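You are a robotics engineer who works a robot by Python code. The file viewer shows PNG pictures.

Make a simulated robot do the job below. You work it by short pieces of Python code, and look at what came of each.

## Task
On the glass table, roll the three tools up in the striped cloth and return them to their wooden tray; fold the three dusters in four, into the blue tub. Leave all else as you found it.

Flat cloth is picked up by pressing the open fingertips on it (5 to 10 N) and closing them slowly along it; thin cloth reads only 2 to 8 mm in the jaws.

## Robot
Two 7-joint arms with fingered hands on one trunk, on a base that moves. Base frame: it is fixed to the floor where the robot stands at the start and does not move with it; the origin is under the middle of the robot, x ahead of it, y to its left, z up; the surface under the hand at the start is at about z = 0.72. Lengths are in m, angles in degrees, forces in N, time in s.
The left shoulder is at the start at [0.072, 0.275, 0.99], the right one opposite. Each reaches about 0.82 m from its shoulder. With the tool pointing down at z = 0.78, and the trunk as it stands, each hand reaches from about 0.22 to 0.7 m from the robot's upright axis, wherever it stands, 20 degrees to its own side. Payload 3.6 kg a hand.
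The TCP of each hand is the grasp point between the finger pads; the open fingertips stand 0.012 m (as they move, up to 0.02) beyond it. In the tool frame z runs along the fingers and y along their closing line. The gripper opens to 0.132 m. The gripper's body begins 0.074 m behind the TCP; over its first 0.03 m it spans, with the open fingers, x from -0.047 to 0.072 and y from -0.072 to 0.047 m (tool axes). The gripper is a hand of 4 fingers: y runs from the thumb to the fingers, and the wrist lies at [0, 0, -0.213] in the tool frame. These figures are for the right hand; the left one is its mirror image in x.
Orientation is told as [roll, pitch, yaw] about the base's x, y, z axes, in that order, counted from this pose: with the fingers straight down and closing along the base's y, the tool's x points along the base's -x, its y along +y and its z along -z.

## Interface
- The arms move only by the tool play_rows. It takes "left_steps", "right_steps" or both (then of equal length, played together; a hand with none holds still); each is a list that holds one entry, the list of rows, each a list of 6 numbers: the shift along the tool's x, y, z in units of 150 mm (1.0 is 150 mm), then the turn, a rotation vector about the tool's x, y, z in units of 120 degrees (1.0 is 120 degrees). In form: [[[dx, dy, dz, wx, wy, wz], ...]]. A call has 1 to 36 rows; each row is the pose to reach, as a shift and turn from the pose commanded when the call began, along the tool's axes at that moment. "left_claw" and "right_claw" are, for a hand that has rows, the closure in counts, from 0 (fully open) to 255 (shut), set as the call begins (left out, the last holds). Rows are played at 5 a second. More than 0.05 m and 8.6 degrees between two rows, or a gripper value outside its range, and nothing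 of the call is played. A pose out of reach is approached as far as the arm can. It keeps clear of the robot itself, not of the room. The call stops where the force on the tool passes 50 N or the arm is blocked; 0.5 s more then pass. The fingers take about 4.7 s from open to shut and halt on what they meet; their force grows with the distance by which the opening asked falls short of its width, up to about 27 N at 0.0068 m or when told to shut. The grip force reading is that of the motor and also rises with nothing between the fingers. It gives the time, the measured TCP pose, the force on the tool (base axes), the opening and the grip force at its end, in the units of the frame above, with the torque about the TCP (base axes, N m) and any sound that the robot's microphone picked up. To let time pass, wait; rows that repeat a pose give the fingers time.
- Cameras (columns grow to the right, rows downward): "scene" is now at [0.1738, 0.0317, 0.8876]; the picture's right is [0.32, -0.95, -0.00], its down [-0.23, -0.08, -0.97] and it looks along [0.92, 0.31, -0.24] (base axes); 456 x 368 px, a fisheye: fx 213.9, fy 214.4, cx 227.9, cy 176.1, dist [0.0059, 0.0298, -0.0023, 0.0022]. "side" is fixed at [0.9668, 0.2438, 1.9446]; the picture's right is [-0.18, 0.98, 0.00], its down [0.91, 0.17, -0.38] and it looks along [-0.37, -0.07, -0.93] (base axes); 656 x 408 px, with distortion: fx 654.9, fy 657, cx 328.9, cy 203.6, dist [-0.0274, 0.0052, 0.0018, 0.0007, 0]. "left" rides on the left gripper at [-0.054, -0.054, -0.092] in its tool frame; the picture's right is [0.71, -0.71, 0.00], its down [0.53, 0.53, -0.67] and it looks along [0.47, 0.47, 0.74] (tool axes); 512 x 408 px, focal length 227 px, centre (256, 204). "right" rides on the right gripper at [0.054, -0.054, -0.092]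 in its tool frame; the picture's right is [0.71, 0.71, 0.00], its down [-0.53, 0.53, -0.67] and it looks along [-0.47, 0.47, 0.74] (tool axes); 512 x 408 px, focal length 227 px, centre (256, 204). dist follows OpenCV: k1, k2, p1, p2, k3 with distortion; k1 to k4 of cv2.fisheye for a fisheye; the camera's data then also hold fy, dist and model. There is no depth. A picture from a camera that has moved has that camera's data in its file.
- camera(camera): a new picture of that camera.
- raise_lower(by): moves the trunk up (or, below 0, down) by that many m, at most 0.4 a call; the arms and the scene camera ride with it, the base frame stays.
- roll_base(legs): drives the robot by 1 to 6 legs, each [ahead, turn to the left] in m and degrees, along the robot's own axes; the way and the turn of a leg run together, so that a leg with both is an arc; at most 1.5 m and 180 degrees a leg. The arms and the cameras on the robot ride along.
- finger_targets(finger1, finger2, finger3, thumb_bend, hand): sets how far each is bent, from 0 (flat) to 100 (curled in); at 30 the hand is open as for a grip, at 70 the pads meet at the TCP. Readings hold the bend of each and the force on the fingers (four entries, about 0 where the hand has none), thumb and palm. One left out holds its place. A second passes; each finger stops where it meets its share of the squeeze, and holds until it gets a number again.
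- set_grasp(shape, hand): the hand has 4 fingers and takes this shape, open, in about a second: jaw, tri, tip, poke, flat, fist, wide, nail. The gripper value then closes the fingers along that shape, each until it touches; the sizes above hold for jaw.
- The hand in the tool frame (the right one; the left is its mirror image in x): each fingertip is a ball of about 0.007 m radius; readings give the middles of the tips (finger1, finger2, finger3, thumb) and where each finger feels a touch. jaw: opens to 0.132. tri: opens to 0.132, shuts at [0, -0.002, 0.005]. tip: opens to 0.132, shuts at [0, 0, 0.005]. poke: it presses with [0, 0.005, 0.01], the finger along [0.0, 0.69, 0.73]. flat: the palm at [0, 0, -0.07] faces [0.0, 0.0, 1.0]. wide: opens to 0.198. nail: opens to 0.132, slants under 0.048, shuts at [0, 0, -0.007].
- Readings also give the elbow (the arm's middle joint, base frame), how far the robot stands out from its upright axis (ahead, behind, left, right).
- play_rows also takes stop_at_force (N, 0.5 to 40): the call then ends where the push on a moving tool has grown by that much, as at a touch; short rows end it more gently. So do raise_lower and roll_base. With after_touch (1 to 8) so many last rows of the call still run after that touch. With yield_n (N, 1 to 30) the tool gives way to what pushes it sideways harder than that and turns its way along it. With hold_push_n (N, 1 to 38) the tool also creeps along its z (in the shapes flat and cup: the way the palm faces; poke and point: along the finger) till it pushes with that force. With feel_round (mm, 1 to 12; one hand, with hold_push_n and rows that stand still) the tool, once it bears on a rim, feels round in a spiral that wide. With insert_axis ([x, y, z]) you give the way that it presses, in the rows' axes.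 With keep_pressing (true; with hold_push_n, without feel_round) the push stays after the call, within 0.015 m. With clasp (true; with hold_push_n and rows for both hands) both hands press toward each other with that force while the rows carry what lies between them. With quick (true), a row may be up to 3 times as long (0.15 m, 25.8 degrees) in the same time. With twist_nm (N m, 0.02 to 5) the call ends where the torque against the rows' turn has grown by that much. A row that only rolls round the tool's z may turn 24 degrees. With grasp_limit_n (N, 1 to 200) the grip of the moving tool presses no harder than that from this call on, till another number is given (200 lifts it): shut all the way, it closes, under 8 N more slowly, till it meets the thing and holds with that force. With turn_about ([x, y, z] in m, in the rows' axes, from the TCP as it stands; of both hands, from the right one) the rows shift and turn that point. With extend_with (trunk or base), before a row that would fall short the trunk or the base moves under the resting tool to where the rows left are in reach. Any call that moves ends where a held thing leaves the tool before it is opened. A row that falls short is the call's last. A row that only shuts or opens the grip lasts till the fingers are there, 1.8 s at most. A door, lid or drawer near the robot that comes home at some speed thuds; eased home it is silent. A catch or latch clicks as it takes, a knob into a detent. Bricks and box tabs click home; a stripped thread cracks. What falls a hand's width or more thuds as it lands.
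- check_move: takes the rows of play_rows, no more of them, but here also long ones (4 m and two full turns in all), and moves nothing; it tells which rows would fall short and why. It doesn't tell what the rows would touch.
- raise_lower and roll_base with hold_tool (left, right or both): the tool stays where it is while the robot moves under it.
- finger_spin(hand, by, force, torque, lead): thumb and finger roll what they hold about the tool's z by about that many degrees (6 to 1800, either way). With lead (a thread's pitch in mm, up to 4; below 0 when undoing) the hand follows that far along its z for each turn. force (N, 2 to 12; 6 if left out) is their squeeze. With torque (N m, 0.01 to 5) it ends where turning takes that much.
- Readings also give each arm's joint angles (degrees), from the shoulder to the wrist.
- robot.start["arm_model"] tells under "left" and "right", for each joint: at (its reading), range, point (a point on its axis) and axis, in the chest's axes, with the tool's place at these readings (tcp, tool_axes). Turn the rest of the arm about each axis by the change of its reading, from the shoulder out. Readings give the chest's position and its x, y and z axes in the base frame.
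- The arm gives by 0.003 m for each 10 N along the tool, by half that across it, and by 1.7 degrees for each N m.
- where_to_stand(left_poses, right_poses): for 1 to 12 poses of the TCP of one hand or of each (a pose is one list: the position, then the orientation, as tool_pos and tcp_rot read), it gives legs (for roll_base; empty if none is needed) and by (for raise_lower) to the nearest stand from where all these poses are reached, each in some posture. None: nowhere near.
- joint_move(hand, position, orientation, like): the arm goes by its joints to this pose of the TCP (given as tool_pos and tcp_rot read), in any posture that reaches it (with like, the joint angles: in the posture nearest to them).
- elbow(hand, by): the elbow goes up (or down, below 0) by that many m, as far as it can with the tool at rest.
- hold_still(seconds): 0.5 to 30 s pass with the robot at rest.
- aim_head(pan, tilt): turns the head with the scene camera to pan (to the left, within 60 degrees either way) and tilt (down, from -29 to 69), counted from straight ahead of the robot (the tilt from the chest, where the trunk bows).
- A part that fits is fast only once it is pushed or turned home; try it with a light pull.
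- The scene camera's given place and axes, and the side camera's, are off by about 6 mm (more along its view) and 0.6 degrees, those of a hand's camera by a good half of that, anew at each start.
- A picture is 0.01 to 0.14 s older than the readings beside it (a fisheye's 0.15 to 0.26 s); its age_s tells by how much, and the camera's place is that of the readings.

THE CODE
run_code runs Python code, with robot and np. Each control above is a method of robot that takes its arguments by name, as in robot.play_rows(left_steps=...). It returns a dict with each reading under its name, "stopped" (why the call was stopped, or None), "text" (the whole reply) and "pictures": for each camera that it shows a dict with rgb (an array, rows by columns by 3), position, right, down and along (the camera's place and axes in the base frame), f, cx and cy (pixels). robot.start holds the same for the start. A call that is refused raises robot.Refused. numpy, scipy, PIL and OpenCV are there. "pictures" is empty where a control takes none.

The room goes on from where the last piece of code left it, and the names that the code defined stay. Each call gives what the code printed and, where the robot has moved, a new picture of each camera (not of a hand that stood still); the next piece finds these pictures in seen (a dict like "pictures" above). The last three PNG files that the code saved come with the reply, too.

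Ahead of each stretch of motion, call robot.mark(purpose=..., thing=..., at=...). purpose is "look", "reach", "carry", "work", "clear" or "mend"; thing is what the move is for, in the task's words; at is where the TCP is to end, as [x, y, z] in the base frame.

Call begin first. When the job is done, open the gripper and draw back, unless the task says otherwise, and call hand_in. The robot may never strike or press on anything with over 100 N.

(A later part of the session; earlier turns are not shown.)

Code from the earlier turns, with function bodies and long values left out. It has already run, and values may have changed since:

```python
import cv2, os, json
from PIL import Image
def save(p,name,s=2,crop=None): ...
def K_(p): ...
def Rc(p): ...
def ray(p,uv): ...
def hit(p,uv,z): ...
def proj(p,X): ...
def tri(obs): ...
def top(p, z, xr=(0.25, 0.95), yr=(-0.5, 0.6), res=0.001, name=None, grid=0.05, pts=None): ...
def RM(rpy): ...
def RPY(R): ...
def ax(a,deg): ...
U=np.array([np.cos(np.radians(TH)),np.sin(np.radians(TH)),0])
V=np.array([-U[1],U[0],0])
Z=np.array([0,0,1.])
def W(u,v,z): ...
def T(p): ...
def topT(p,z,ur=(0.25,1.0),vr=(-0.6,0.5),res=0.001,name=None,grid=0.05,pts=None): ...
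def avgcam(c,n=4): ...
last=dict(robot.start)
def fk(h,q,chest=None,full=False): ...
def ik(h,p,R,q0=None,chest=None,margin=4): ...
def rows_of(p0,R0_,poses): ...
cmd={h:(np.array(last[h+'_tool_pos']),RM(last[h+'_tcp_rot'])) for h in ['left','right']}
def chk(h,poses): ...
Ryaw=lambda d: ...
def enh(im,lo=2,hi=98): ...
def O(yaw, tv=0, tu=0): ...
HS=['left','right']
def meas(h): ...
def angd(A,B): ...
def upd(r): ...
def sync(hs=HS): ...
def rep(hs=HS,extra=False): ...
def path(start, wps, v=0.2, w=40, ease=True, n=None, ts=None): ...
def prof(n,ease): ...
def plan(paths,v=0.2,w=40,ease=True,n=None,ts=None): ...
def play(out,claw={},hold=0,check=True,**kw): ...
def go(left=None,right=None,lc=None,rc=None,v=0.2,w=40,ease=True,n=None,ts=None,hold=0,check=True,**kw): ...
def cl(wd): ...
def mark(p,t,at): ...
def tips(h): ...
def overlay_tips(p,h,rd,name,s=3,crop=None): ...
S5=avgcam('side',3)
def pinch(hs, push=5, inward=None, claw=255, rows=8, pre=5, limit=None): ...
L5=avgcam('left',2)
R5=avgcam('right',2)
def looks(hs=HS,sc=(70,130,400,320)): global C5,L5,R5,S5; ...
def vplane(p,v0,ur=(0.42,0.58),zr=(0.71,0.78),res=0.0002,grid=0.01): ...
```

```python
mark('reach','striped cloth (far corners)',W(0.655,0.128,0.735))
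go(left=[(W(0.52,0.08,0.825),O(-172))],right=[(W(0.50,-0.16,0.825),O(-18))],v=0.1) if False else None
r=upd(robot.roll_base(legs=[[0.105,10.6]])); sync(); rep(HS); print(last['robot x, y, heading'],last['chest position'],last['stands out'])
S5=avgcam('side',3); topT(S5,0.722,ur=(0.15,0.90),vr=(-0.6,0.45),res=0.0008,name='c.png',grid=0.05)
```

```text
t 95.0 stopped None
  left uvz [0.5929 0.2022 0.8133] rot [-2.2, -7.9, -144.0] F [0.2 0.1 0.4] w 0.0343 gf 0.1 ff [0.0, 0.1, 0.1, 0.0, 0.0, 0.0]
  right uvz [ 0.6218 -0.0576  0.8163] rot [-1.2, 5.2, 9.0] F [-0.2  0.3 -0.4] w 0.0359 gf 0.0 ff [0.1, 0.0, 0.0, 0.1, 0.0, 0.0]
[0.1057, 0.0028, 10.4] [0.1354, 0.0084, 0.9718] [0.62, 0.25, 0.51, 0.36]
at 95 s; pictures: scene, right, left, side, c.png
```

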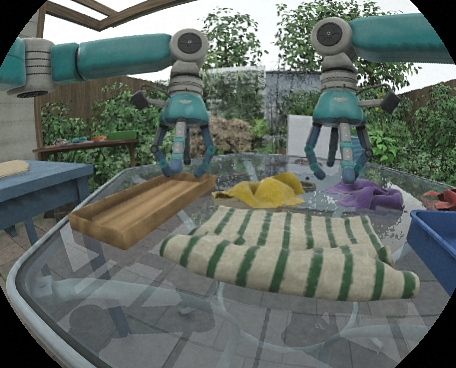

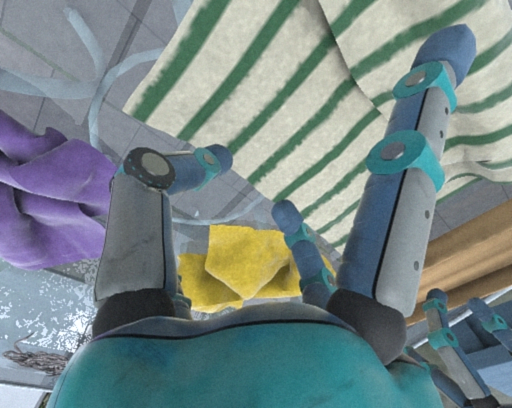

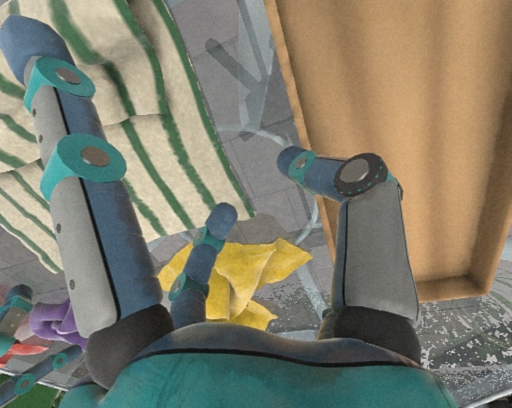

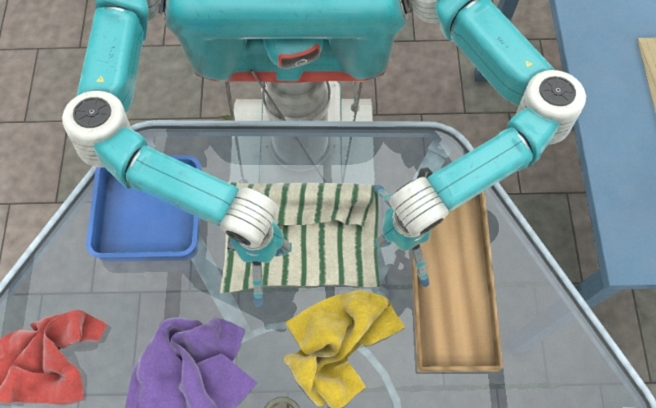

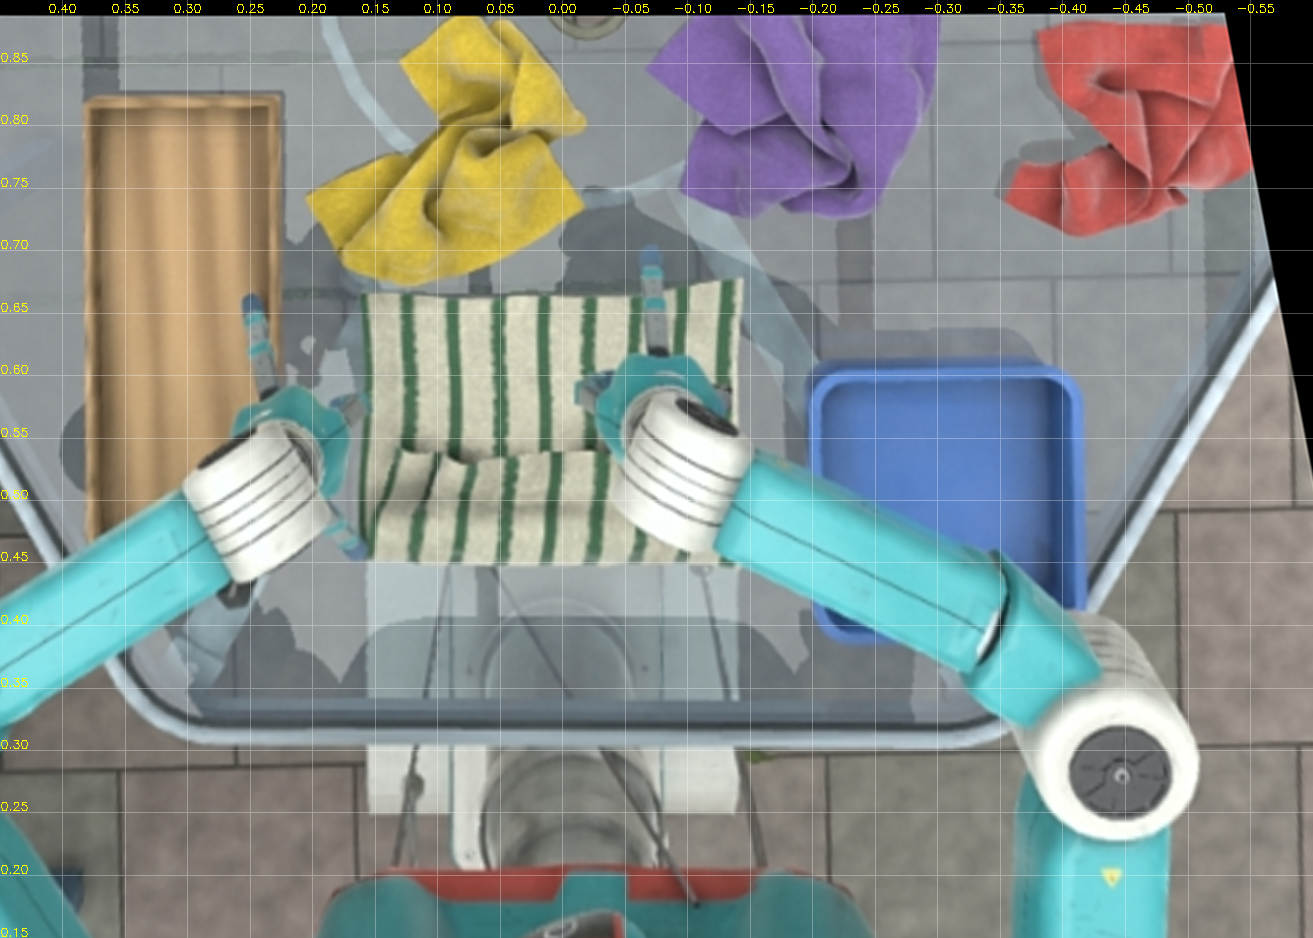

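```python
upd(robot.aim_head(pan=0,tilt=25))
go(left=[(W(0.635,0.145,0.80),O(-178,2)),(W(0.655,0.128,0.765),O(-185))],right=[(W(0.645,-0.098,0.80),O(2,2)),(W(0.657,-0.112,0.765),O(5))],v=0.1,w=25); rep(HS)
L5=avgcam('left',2);R5=avgcam('right',2)
topT(L5,0.722,ur=(0.52,0.74),vr=(0.0,0.24),res=0.0003,name='a.png',grid=0.01,pts=tips('left'))
topT(R5,0.719,ur=(0.52,0.74),vr=(-0.21,0.03),res=0.0003,name='b.png',grid=0.01,pts=tips('right')); print(tips('left'),tips('right'))
```

```text
t 98.3 stopped None
  left uvz [0.6544 0.128  0.7652] rot [-0.3, -0.4, -174.7] F [0.4 0.3 0.1] w 0.0343 gf 0.1 ff [0.0, 0.1, 0.0, 0.0, 0.0, 0.0]
  right uvz [ 0.6569 -0.1118  0.7651] rot [-0.1, 0.0, 15.2] F [-0.1  0.  -0.1] w 0.0359 gf 0.0 ff [0.0, 0.1, 0.0, 0.0, 0.0, 0.0]
[[0.56217398 0.13627122 0.77254673]
 [0.65309227 0.10312735 0.75856289]
 [0.74969697 0.1202296  0.77283646]
 [0.65632963 0.15283252 0.75943199]] [[ 0.56707971 -0.11885536  0.76909912]
 [ 0.65474038 -0.08722492  0.7600569 ]
 [ 0.74897285 -0.10397945  0.77099982]
 [ 0.65889841 -0.13554656  0.76004155]]
at 98 s; pictures: scene, right, left, side, a.png, b.png
```

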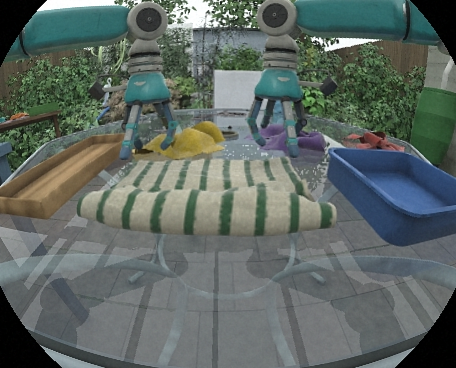

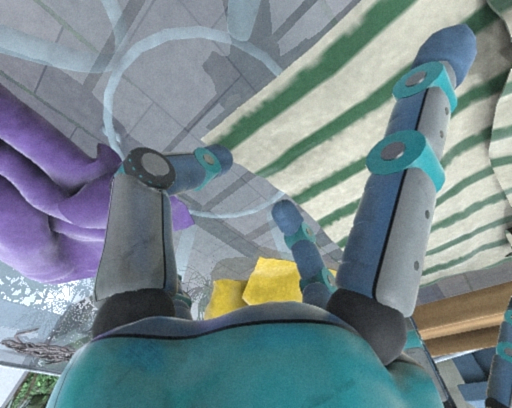

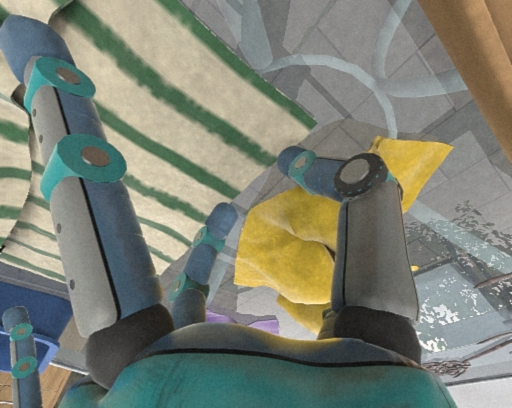

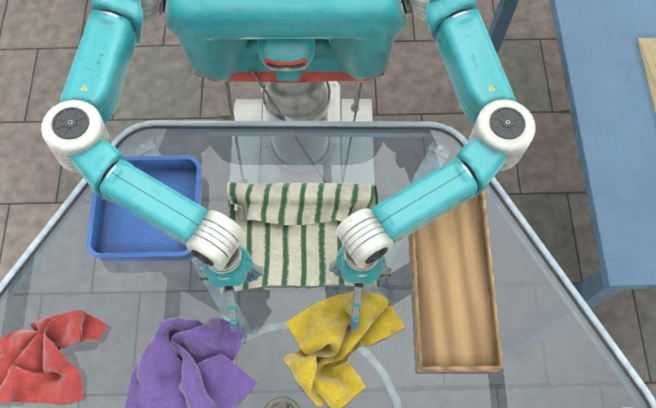

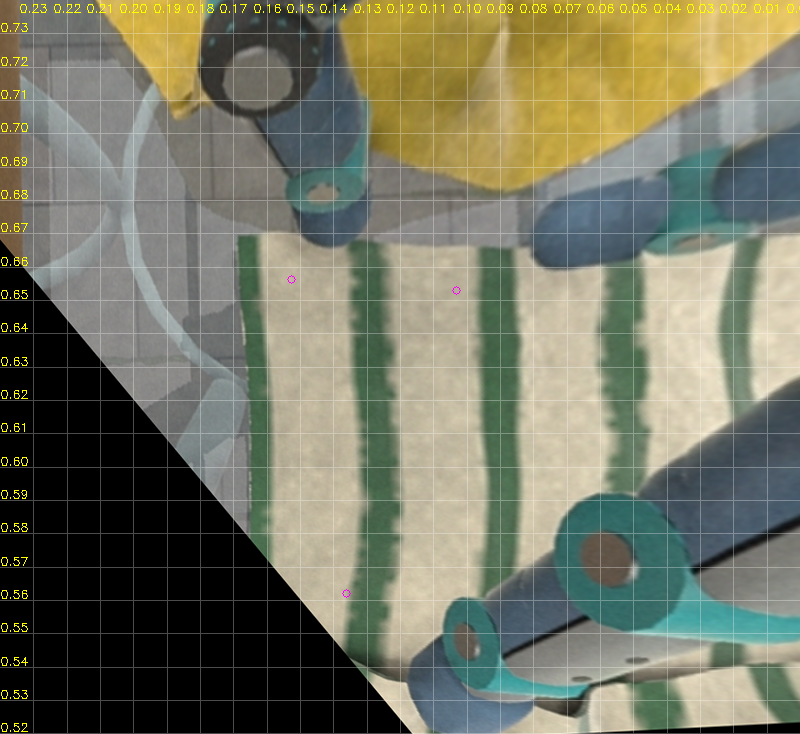

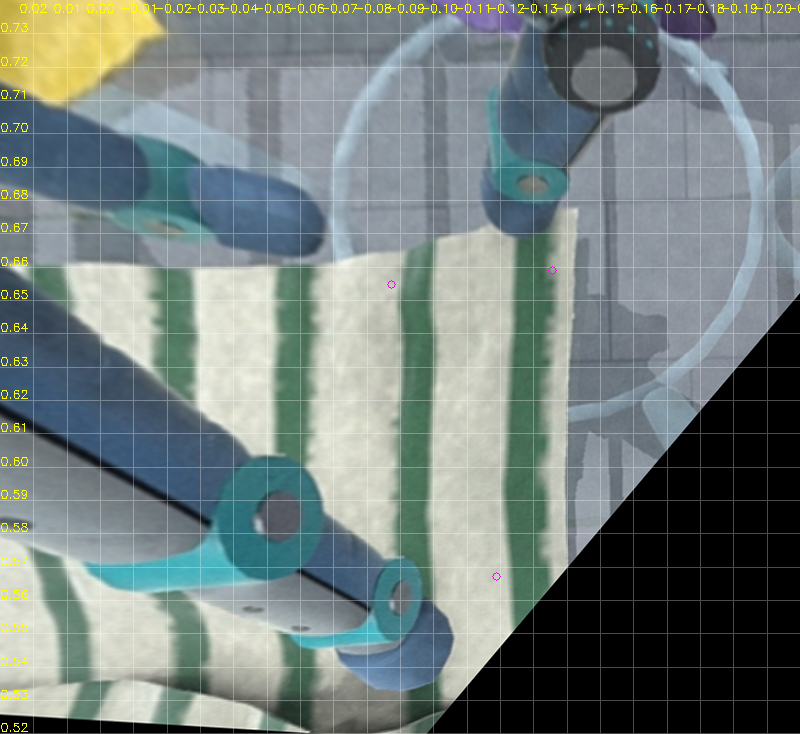

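```python
go(left=[(W(0.656,0.135,0.739),O(-185))],right=[(W(0.657,-0.112,0.736),O(7))],v=0.05)
yl=cmd['left'][1][:,1]; yr=cmd['right'][1][:,1]
pinch(HS,5,{'left':yl*0.015,'right':yr*0.015},rows=6)
mark('work','striped cloth (wind round the tools)',W(0.42,0.119,0.785))
go(left=[(W(0.650,0.120,0.760),O(-185,0)),(W(0.60,0.120,0.805),O(-183,-8)),(W(0.53,0.120,0.825),O(-180,-18)),(W(0.46,0.120,0.815),O(-180,-25))],
   right=[(W(0.650,-0.097,0.757),O(7,0)),(W(0.597,-0.097,0.802),O(4,-8)),(W(0.525,-0.097,0.822),O(0,-18)),(W(0.454,-0.097,0.812),O(0,-25))],v=0.08,w=20); rep(HS)
looks(sc=(50,120,390,280))
```

```text
t 100.7 stopped None
  left uvz [0.6557 0.1344 0.7336] rot [-0.2, -0.1, -174.7] F [0.6 0.1 4.9] w 0.0346 gf 0.1 ff [0.1, 0.0, 0.1, 0.0, 0.1, 0.0]
  right uvz [ 0.6568 -0.1116  0.7301] rot [0.0, 0.0, 17.1] F [ 0.2 -0.3  6.9] w 0.0359 gf 0.1 ff [0.0, 0.0, 0.0, 0.1, 0.0, 0.0]
t 103.0 stopped None
  left uvz [0.6546 0.1193 0.7346] rot [-0.1, 0.1, -174.7] F [0.4 0.5 5.4] w 0.0 gf 14.0 ff [0.1, 0.0, 0.0, 0.1, 0.0, 0.1]
    tips [[-0.0861, 0.0002, -0.0016], [0.0006, 0.0092, 0.0058], [0.0881, -0.0002, -0.0029], [0.0008, -0.0051, 0.0051]] bend [16.0, 68.0, 14.0, 70.0] q [87.2, 38.5, -72.2, 78.9, 86.6, -87.3, -37.3]
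  right uvz [ 0.6552 -0.0965  0.7313] rot [0.2, -0.2, 17.2] F [-0.2 -0.3  5. ] w 0.0 gf 14.3 ff [0.0, 0.0, 0.1, 0.1, 0.0, 0.0]
    tips [[0.0855, 0.0, -0.0003], [-0.0001, 0.0081, 0.0061], [-0.0894, 0.0, -0.0032], [0.0001, -0.0045, 0.006]] bend [16.0, 68.0, 13.0, 70.0] q [93.3, 31.5, -79.7, 73.0, 91.7, -82.5, -36.3]
t 107.2 stopped None
  left uvz [0.46   0.1205 0.8129] rot [0.3, 24.7, -169.4] F [ 0.2 -0.7 -0.1] w 0.0 gf 13.9 ff [0.1, 0.0, 0.0, 0.0, 0.0, 0.0]
  right uvz [ 0.454  -0.0981  0.8102] rot [-0.5, -24.7, 10.7] F [ 0.   0.7 -0.3] w 0.0 gf 14.1 ff [0.0, 0.0, 0.0, 0.1, 0.1, 0.0]
at 107 s; pictures: scene, right, left, side, a.png, b.png, c.png
```

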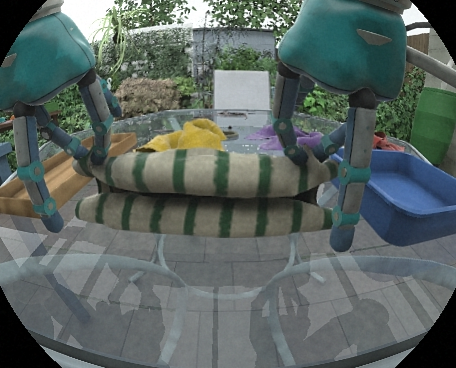

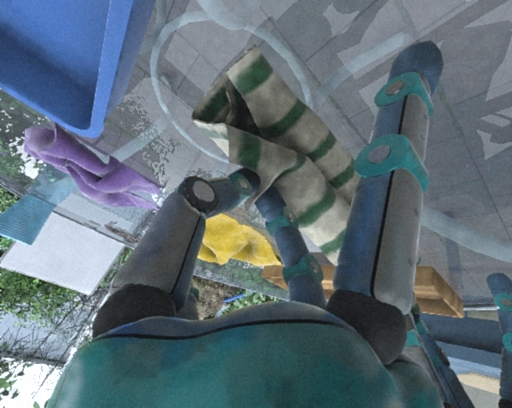

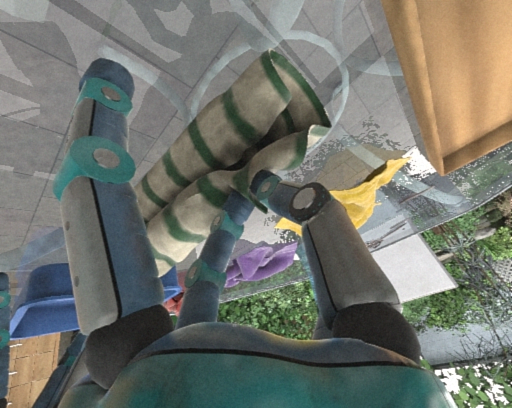

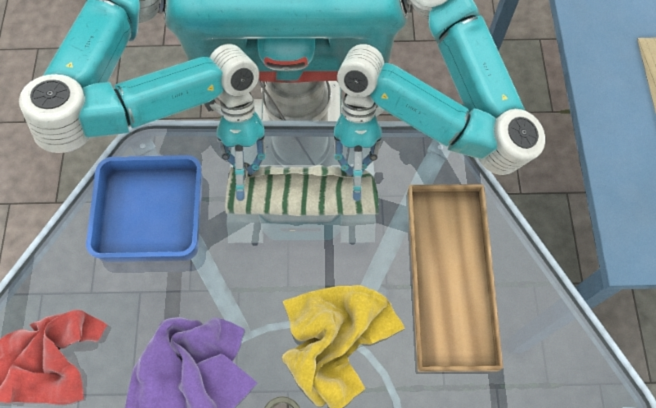

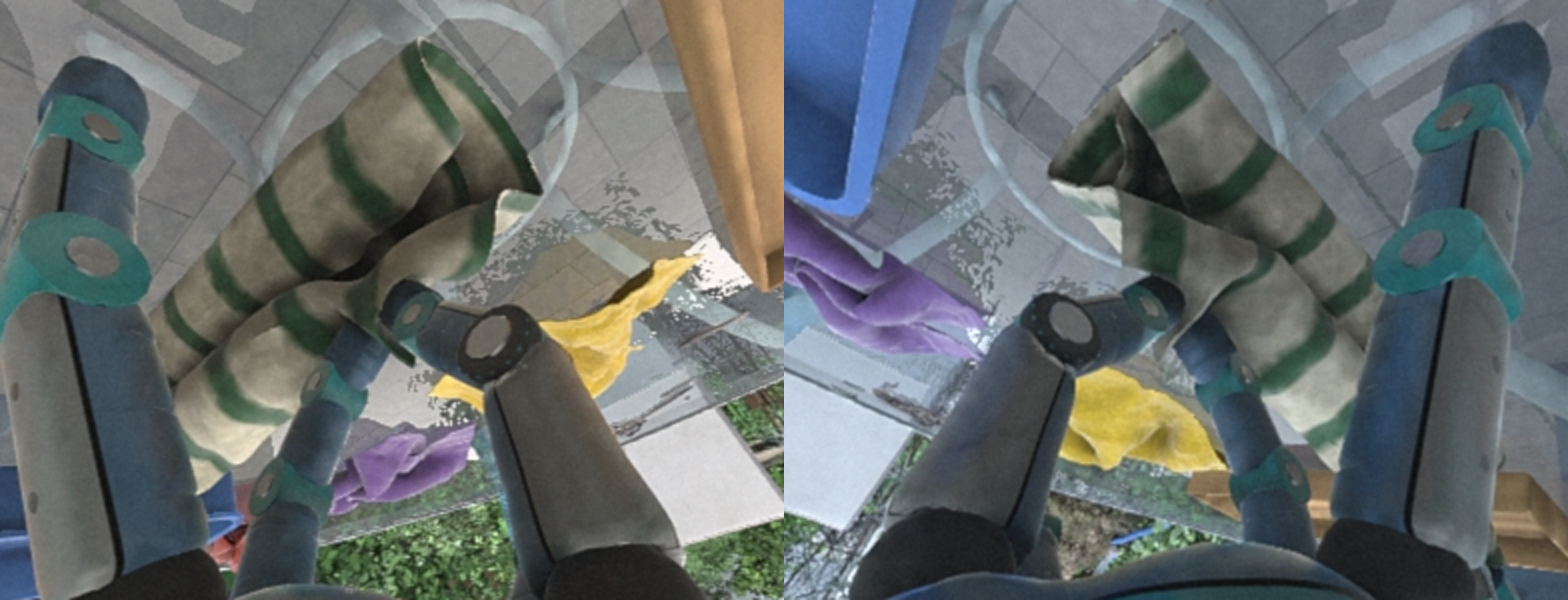

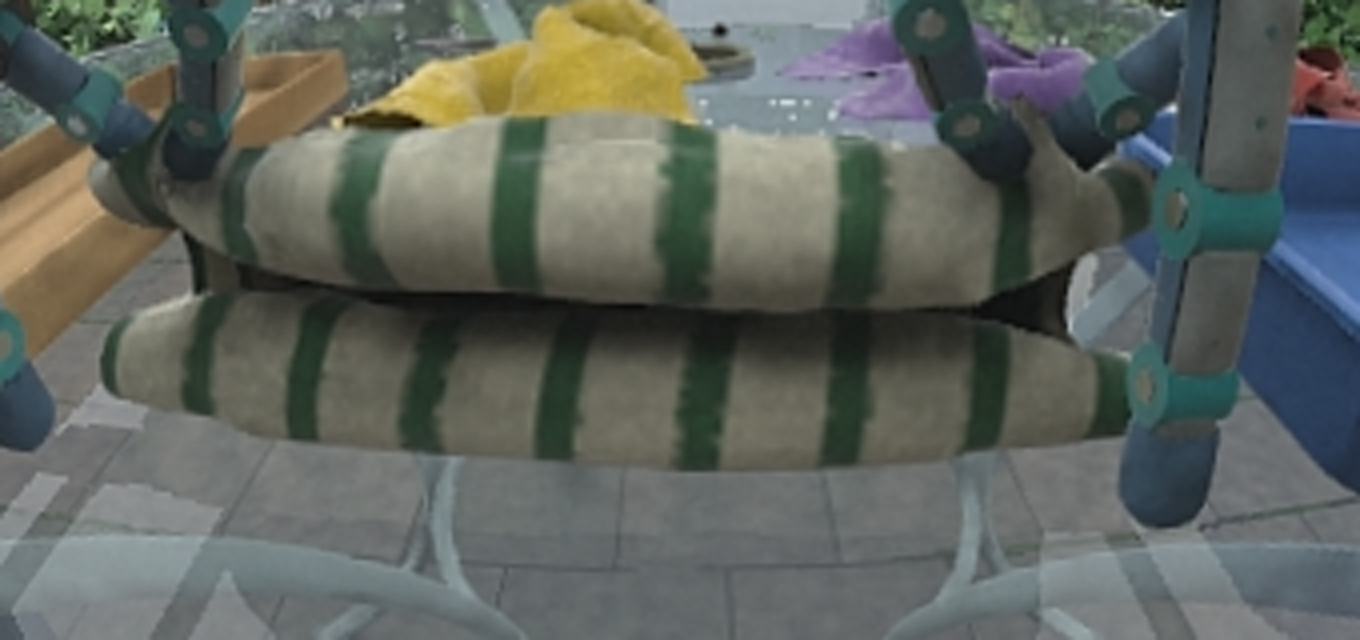

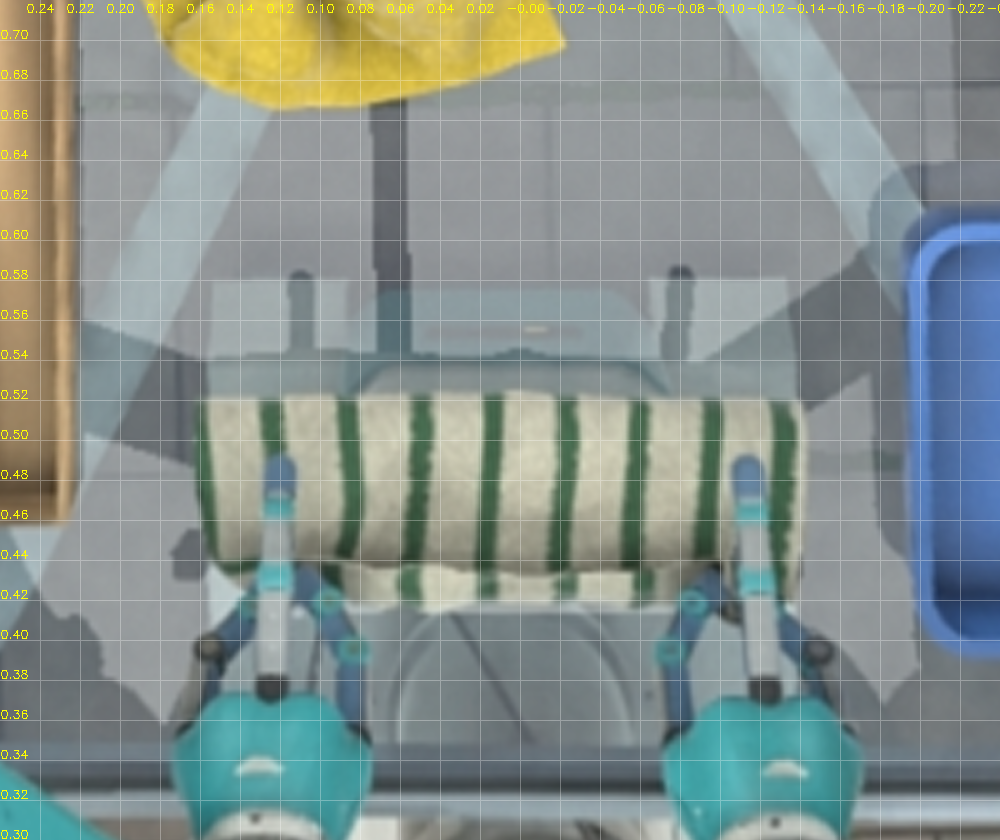

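```python
mark('work','striped cloth (wind round the tools)',W(0.385,0.120,0.752))
go(left=[(W(0.425,0.120,0.792),O(-180,-20)),(W(0.398,0.120,0.768),O(-180,-14)),(W(0.388,0.120,0.754),O(-180,-10))],
   right=[(W(0.419,-0.097,0.789),O(0,-20)),(W(0.392,-0.097,0.765),O(0,-14)),(W(0.382,-0.097,0.751),O(0,-10))],v=0.05,w=20); rep(HS)
looks(sc=(30,140,430,330))
```

```text
Traceback (most recent call last):
  File "code46", line 3, in <module>
    go(left=[(W(0.425,0.120,0.792),O(-180,-20)),(W(0.398,0.120,0.768),O(-180,-14)),(W(0.388,0.120,0.754),O(-180,-10))],
    ~~^^^^^^^^^^^^^^^^^^^^^^^^^^^^^^^^^^^^^^^^^^^^^^^^^^^^^^^^^^^^^^^^^^^^^^^^^^^^^^^^^^^^^^^^^^^^^^^^^^^^^^^^^^^^^^^^^
  File "code7", line 58, in go
    return play(plan(paths,v,w,ease,n,ts),claw,hold,check,**kw)
  File "code7", line 46, in play
    if 'fall short' in t: raise Exception(t)
                          ^^^^^^^^^^^^^^^^^^
Exception: left hand would fall short: row 2, 3, 4, 5, 6, 7, 8, 9, 10 (row 2: joint 4, 6 at its end (1 is at the shoulder); short by 0.01 m and 1.0 degrees; the last pose is in reach with the trunk moved by 0.05 m; with extend_with the robot looks for a place from which the rows are in reach)
left fingertips at the last pose, as now bent (base frame): [[0.288, 0.175, 0.735], [0.363, 0.18, 0.745], [0.434, 0.202, 0.761], [0.36, 0.194, 0.746]]
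right fingertips at the last pose, as now bent (base frame): [[0.314, -0.043, 0.733], [0.393, -0.019, 0.743], [0.472, -0.014, 0.759], [0.396, -0.033, 0.743]]
at 107 s; pictures: scene, side
```

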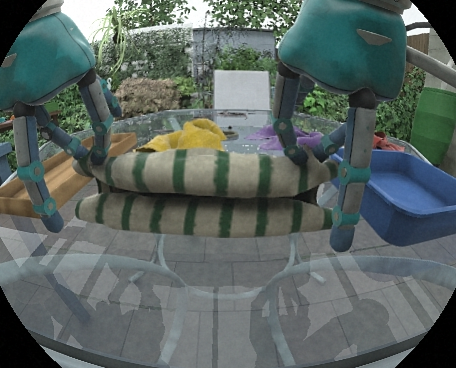

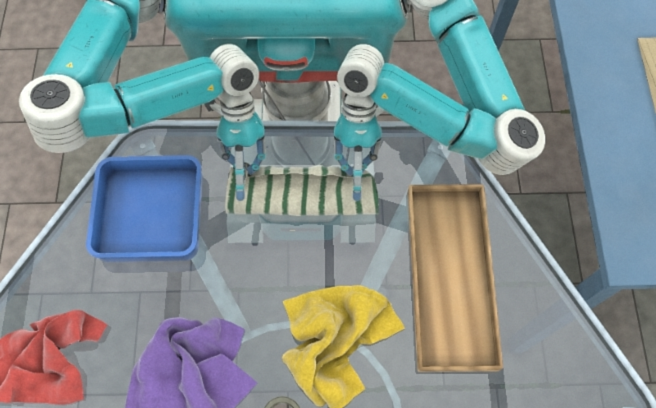

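```python
go(left=[(W(0.428,0.120,0.792),O(-180,-13)),(W(0.400,0.120,0.768),O(-180,-5)),(W(0.388,0.120,0.754),O(-180,-2))],
   right=[(W(0.422,-0.097,0.789),O(0,-13)),(W(0.394,-0.097,0.765),O(0,-5)),(W(0.382,-0.097,0.751),O(0,-2))],v=0.05,w=20); rep(HS)
looks(sc=(30,140,430,330))
```

```text
t 109.5 stopped None
  left uvz [0.3882 0.1197 0.7531] rot [0.3, 2.5, -169.4] F [ 0.8 -0.3  3.1] w 0.0 gf 13.6 ff [0.0, 0.1, 0.0, 0.0, 0.1, 0.0]
  right uvz [ 0.3814 -0.0984  0.7491] rot [-0.2, -1.9, 10.6] F [0.3 0.8 0. ] w 0.0 gf 13.9 ff [0.0, 0.0, 0.0, 0.0, 0.0, 0.0]
at 110 s; pictures: scene, right, left, side, a.png, b.png, c.png
```

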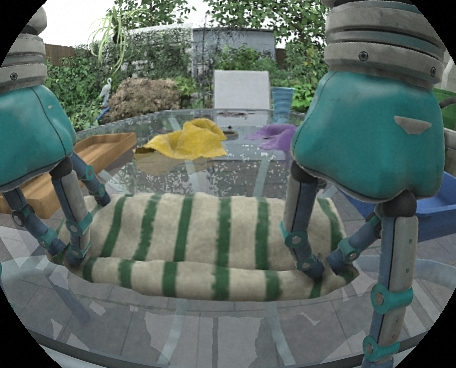

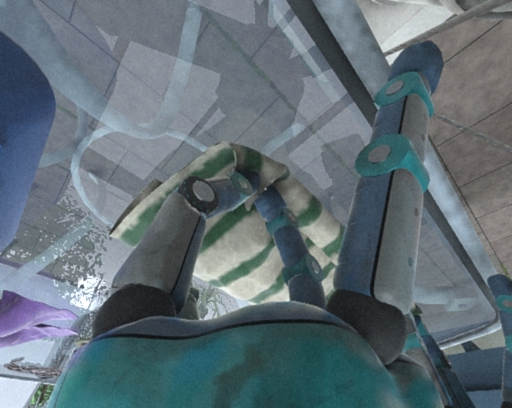

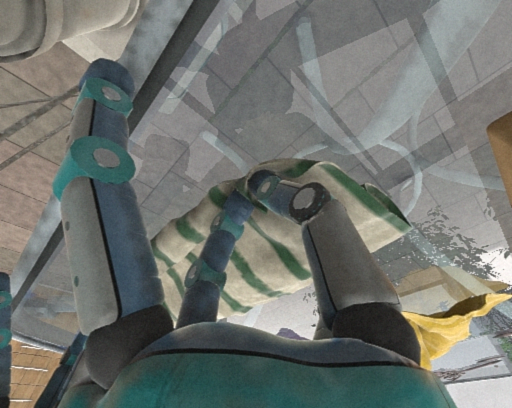

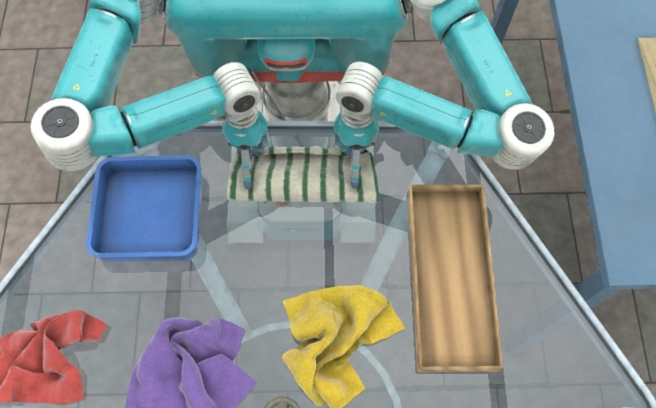

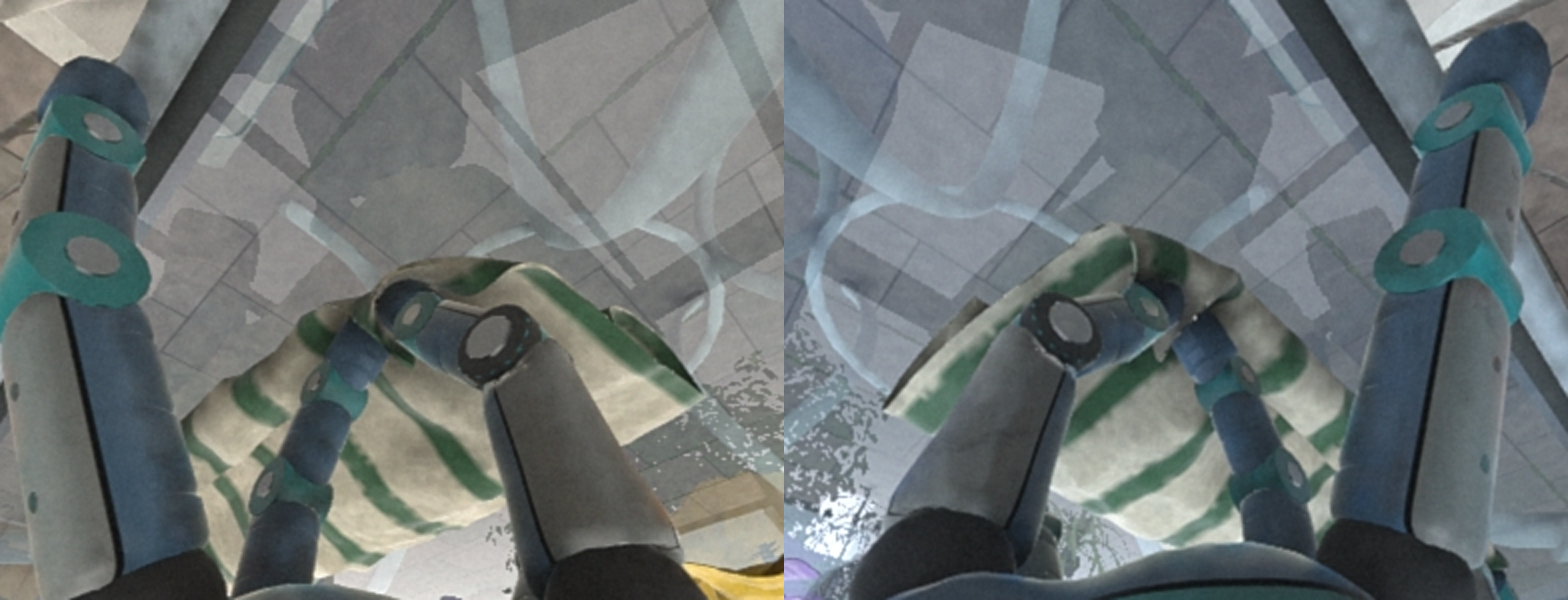

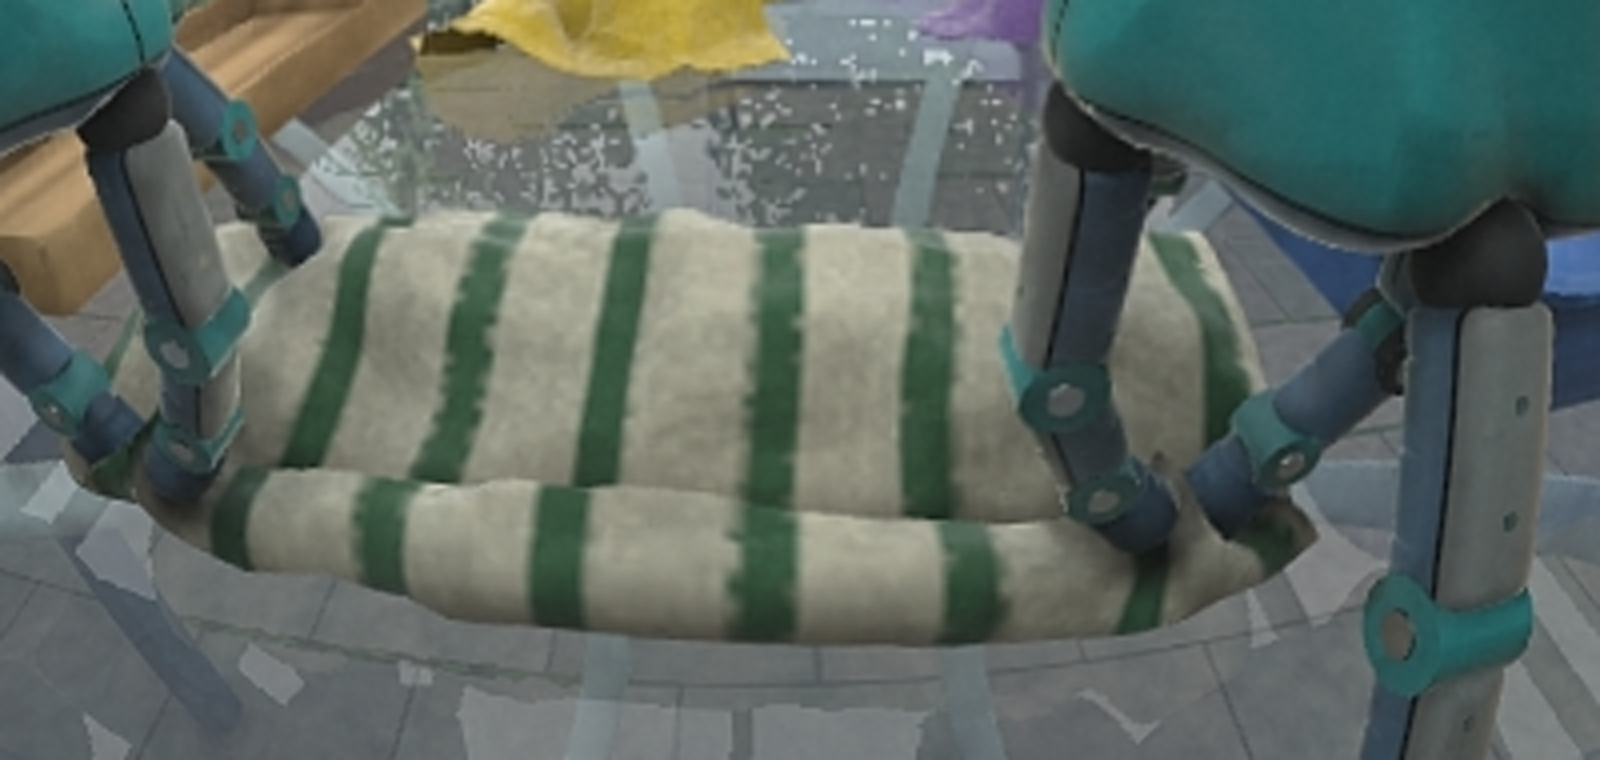

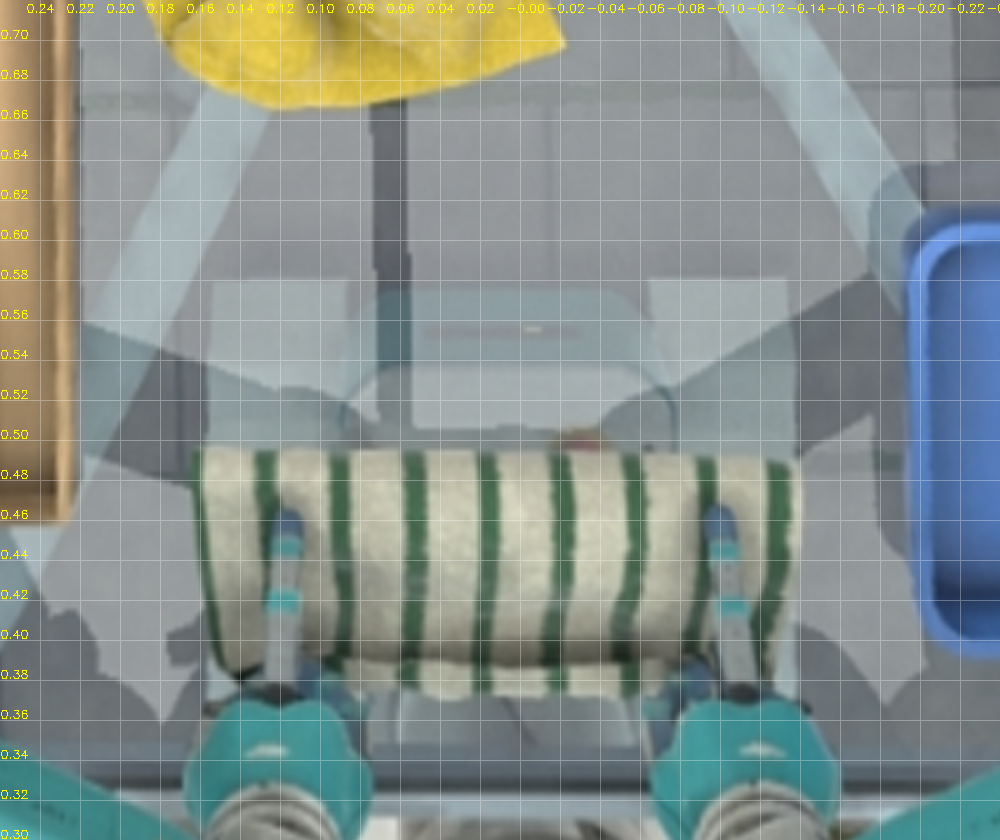

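```python
mark('clear','striped cloth (far edge)',W(0.41,0.135,0.81))
go(left=[(W(0.386,0.121,0.758),O(-180,-2)),(W(0.384,0.133,0.762),O(-180,-2)),(W(0.388,0.138,0.785),O(-180,0)),(W(0.425,0.125,0.82),O(-170,0))],
   right=[(W(0.380,-0.098,0.754),O(0,-2)),(W(0.378,-0.110,0.758),O(0,-2)),(W(0.382,-0.116,0.782),O(0,0)),(W(0.44,-0.20,0.84),O(0,0))],lc=cl(0.05),rc=cl(0.035),ts=[0.5,0.6,0.5,1.0]); rep(HS)
looks(sc=(30,140,430,330))
```

```text
t 113.2 stopped None
  left uvz [0.4253 0.1255 0.8181] rot [0.0, -0.2, -159.6] F [-0.1  0.1  0.3] w 0.0516 gf 0.1 ff [0.0, 0.1, 0.0, 0.1, 0.0, 0.0]
  right uvz [ 0.4407 -0.2013  0.8381] rot [-0.1, 0.2, 10.6] F [-0.3  0.2 -0.4] w 0.0346 gf 0.1 ff [0.0, 0.0, 0.0, 0.1, 0.0, 0.0]
at 113 s; pictures: scene, right, left, side, a.png, b.png, c.png
```

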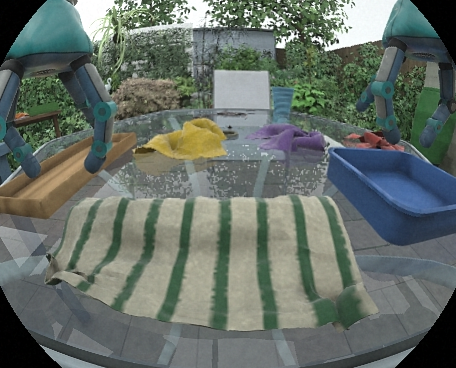

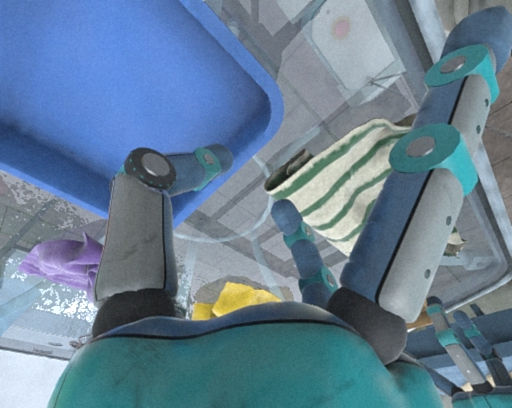

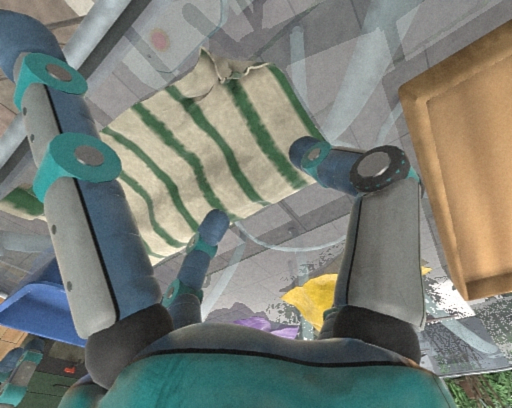

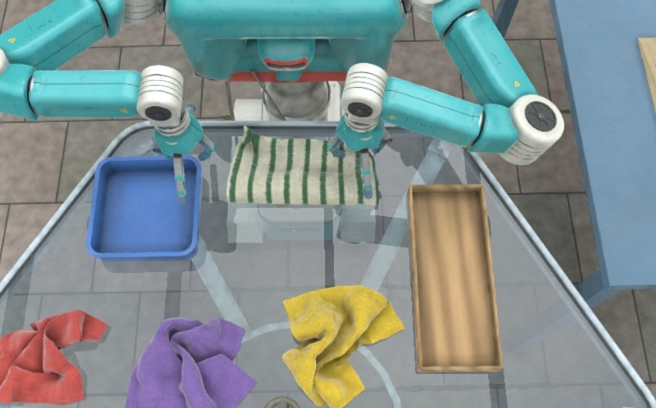

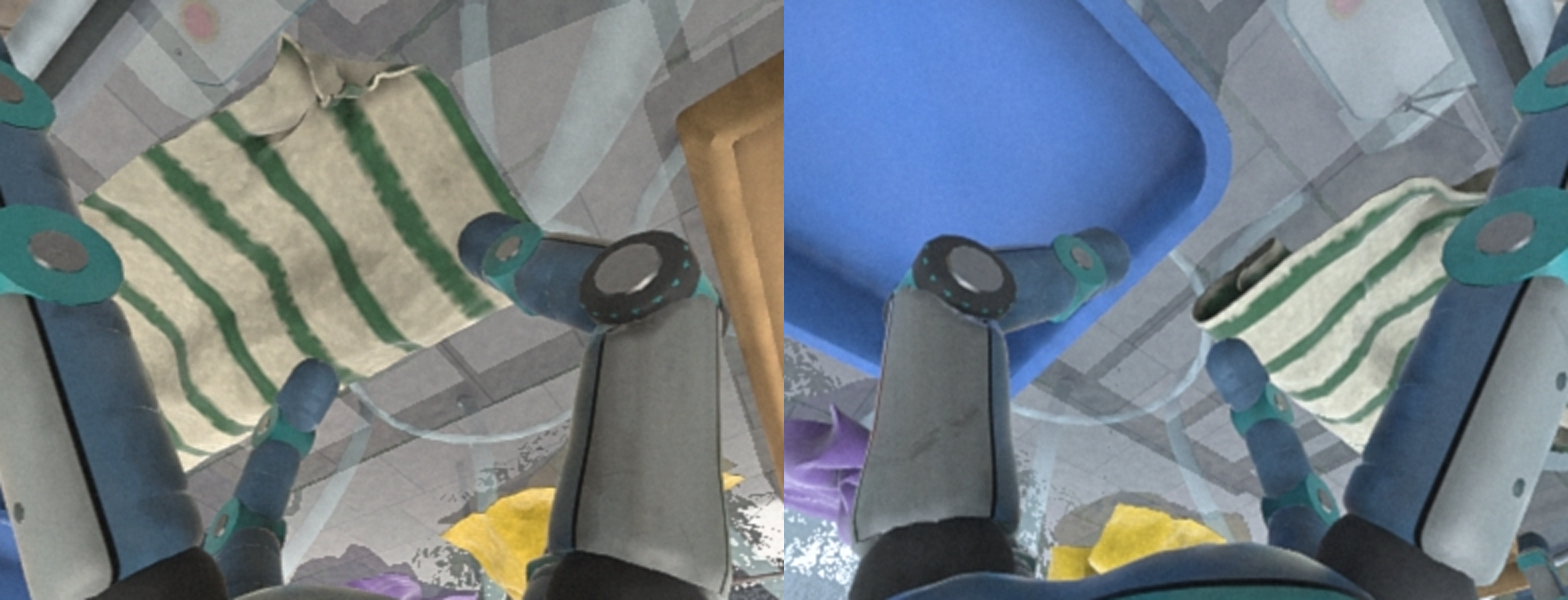

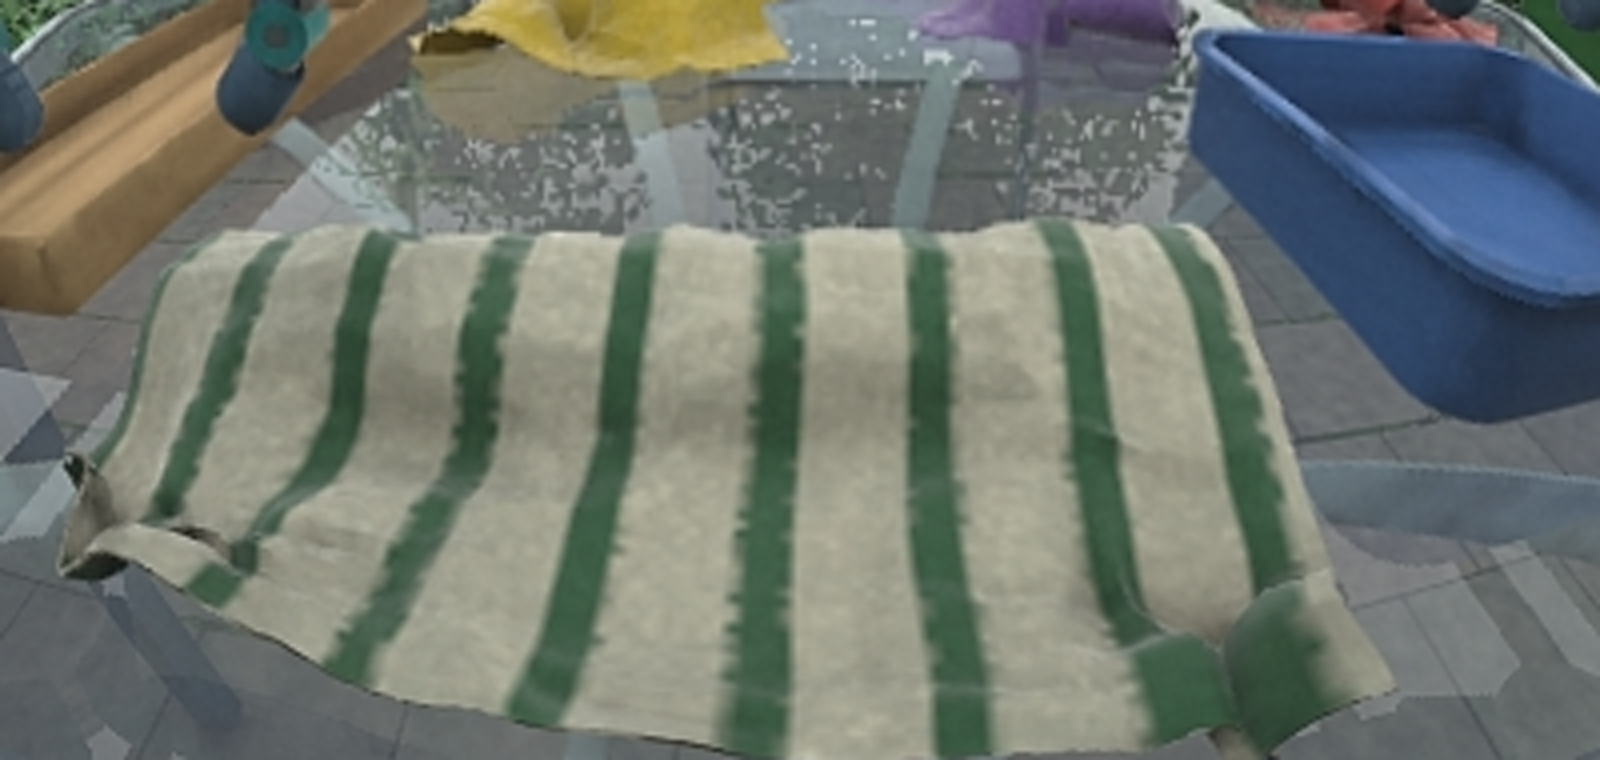

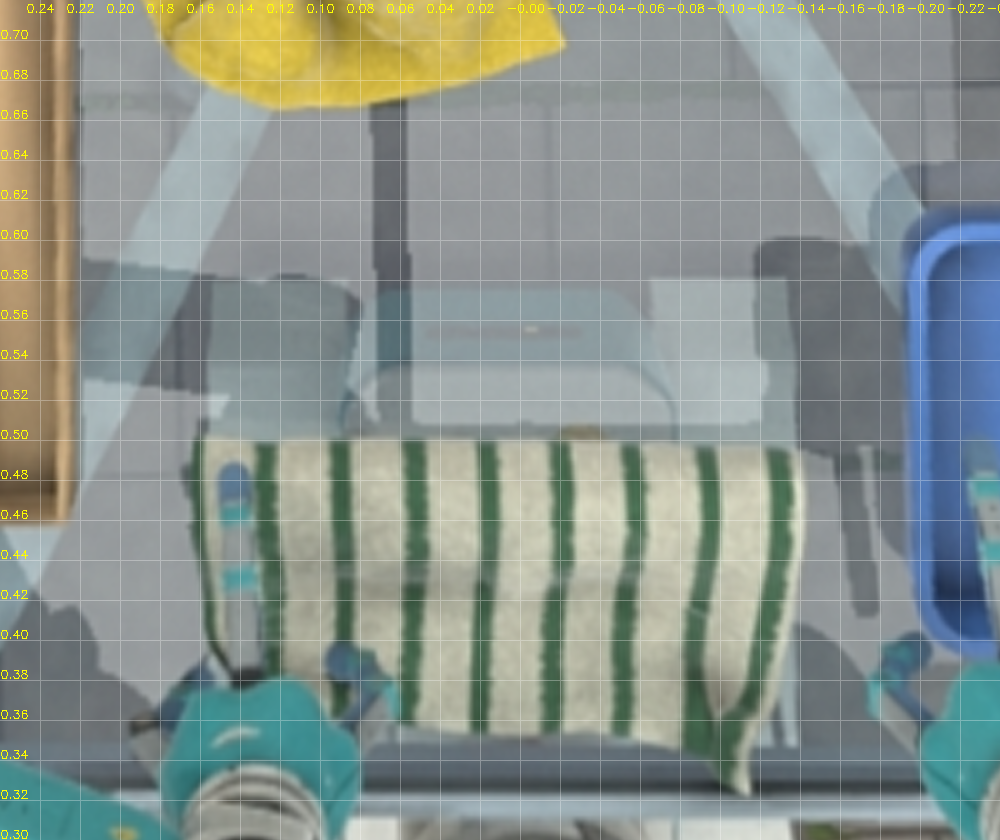

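```python
print(T(L5['position']),T(R5['position']))
Image.fromarray(np.vstack([vplane(L5,v0,ur=(0.34,0.53)) for v0 in (0.094,0.058,0.022)])).save('a.png')
Image.fromarray(np.vstack([vplane(R5,v0,ur=(0.34,0.53)) for v0 in (-0.128,-0.092,-0.056)])).save('b.png')
save(R5,'c.png',6,(240,100,440,260))
```

```text
[0.36370688 0.17024075 0.9105    ] [ 0.38590605 -0.25556194  0.9303    ]
at 113 s; pictures: a.png, b.png, c.png
```

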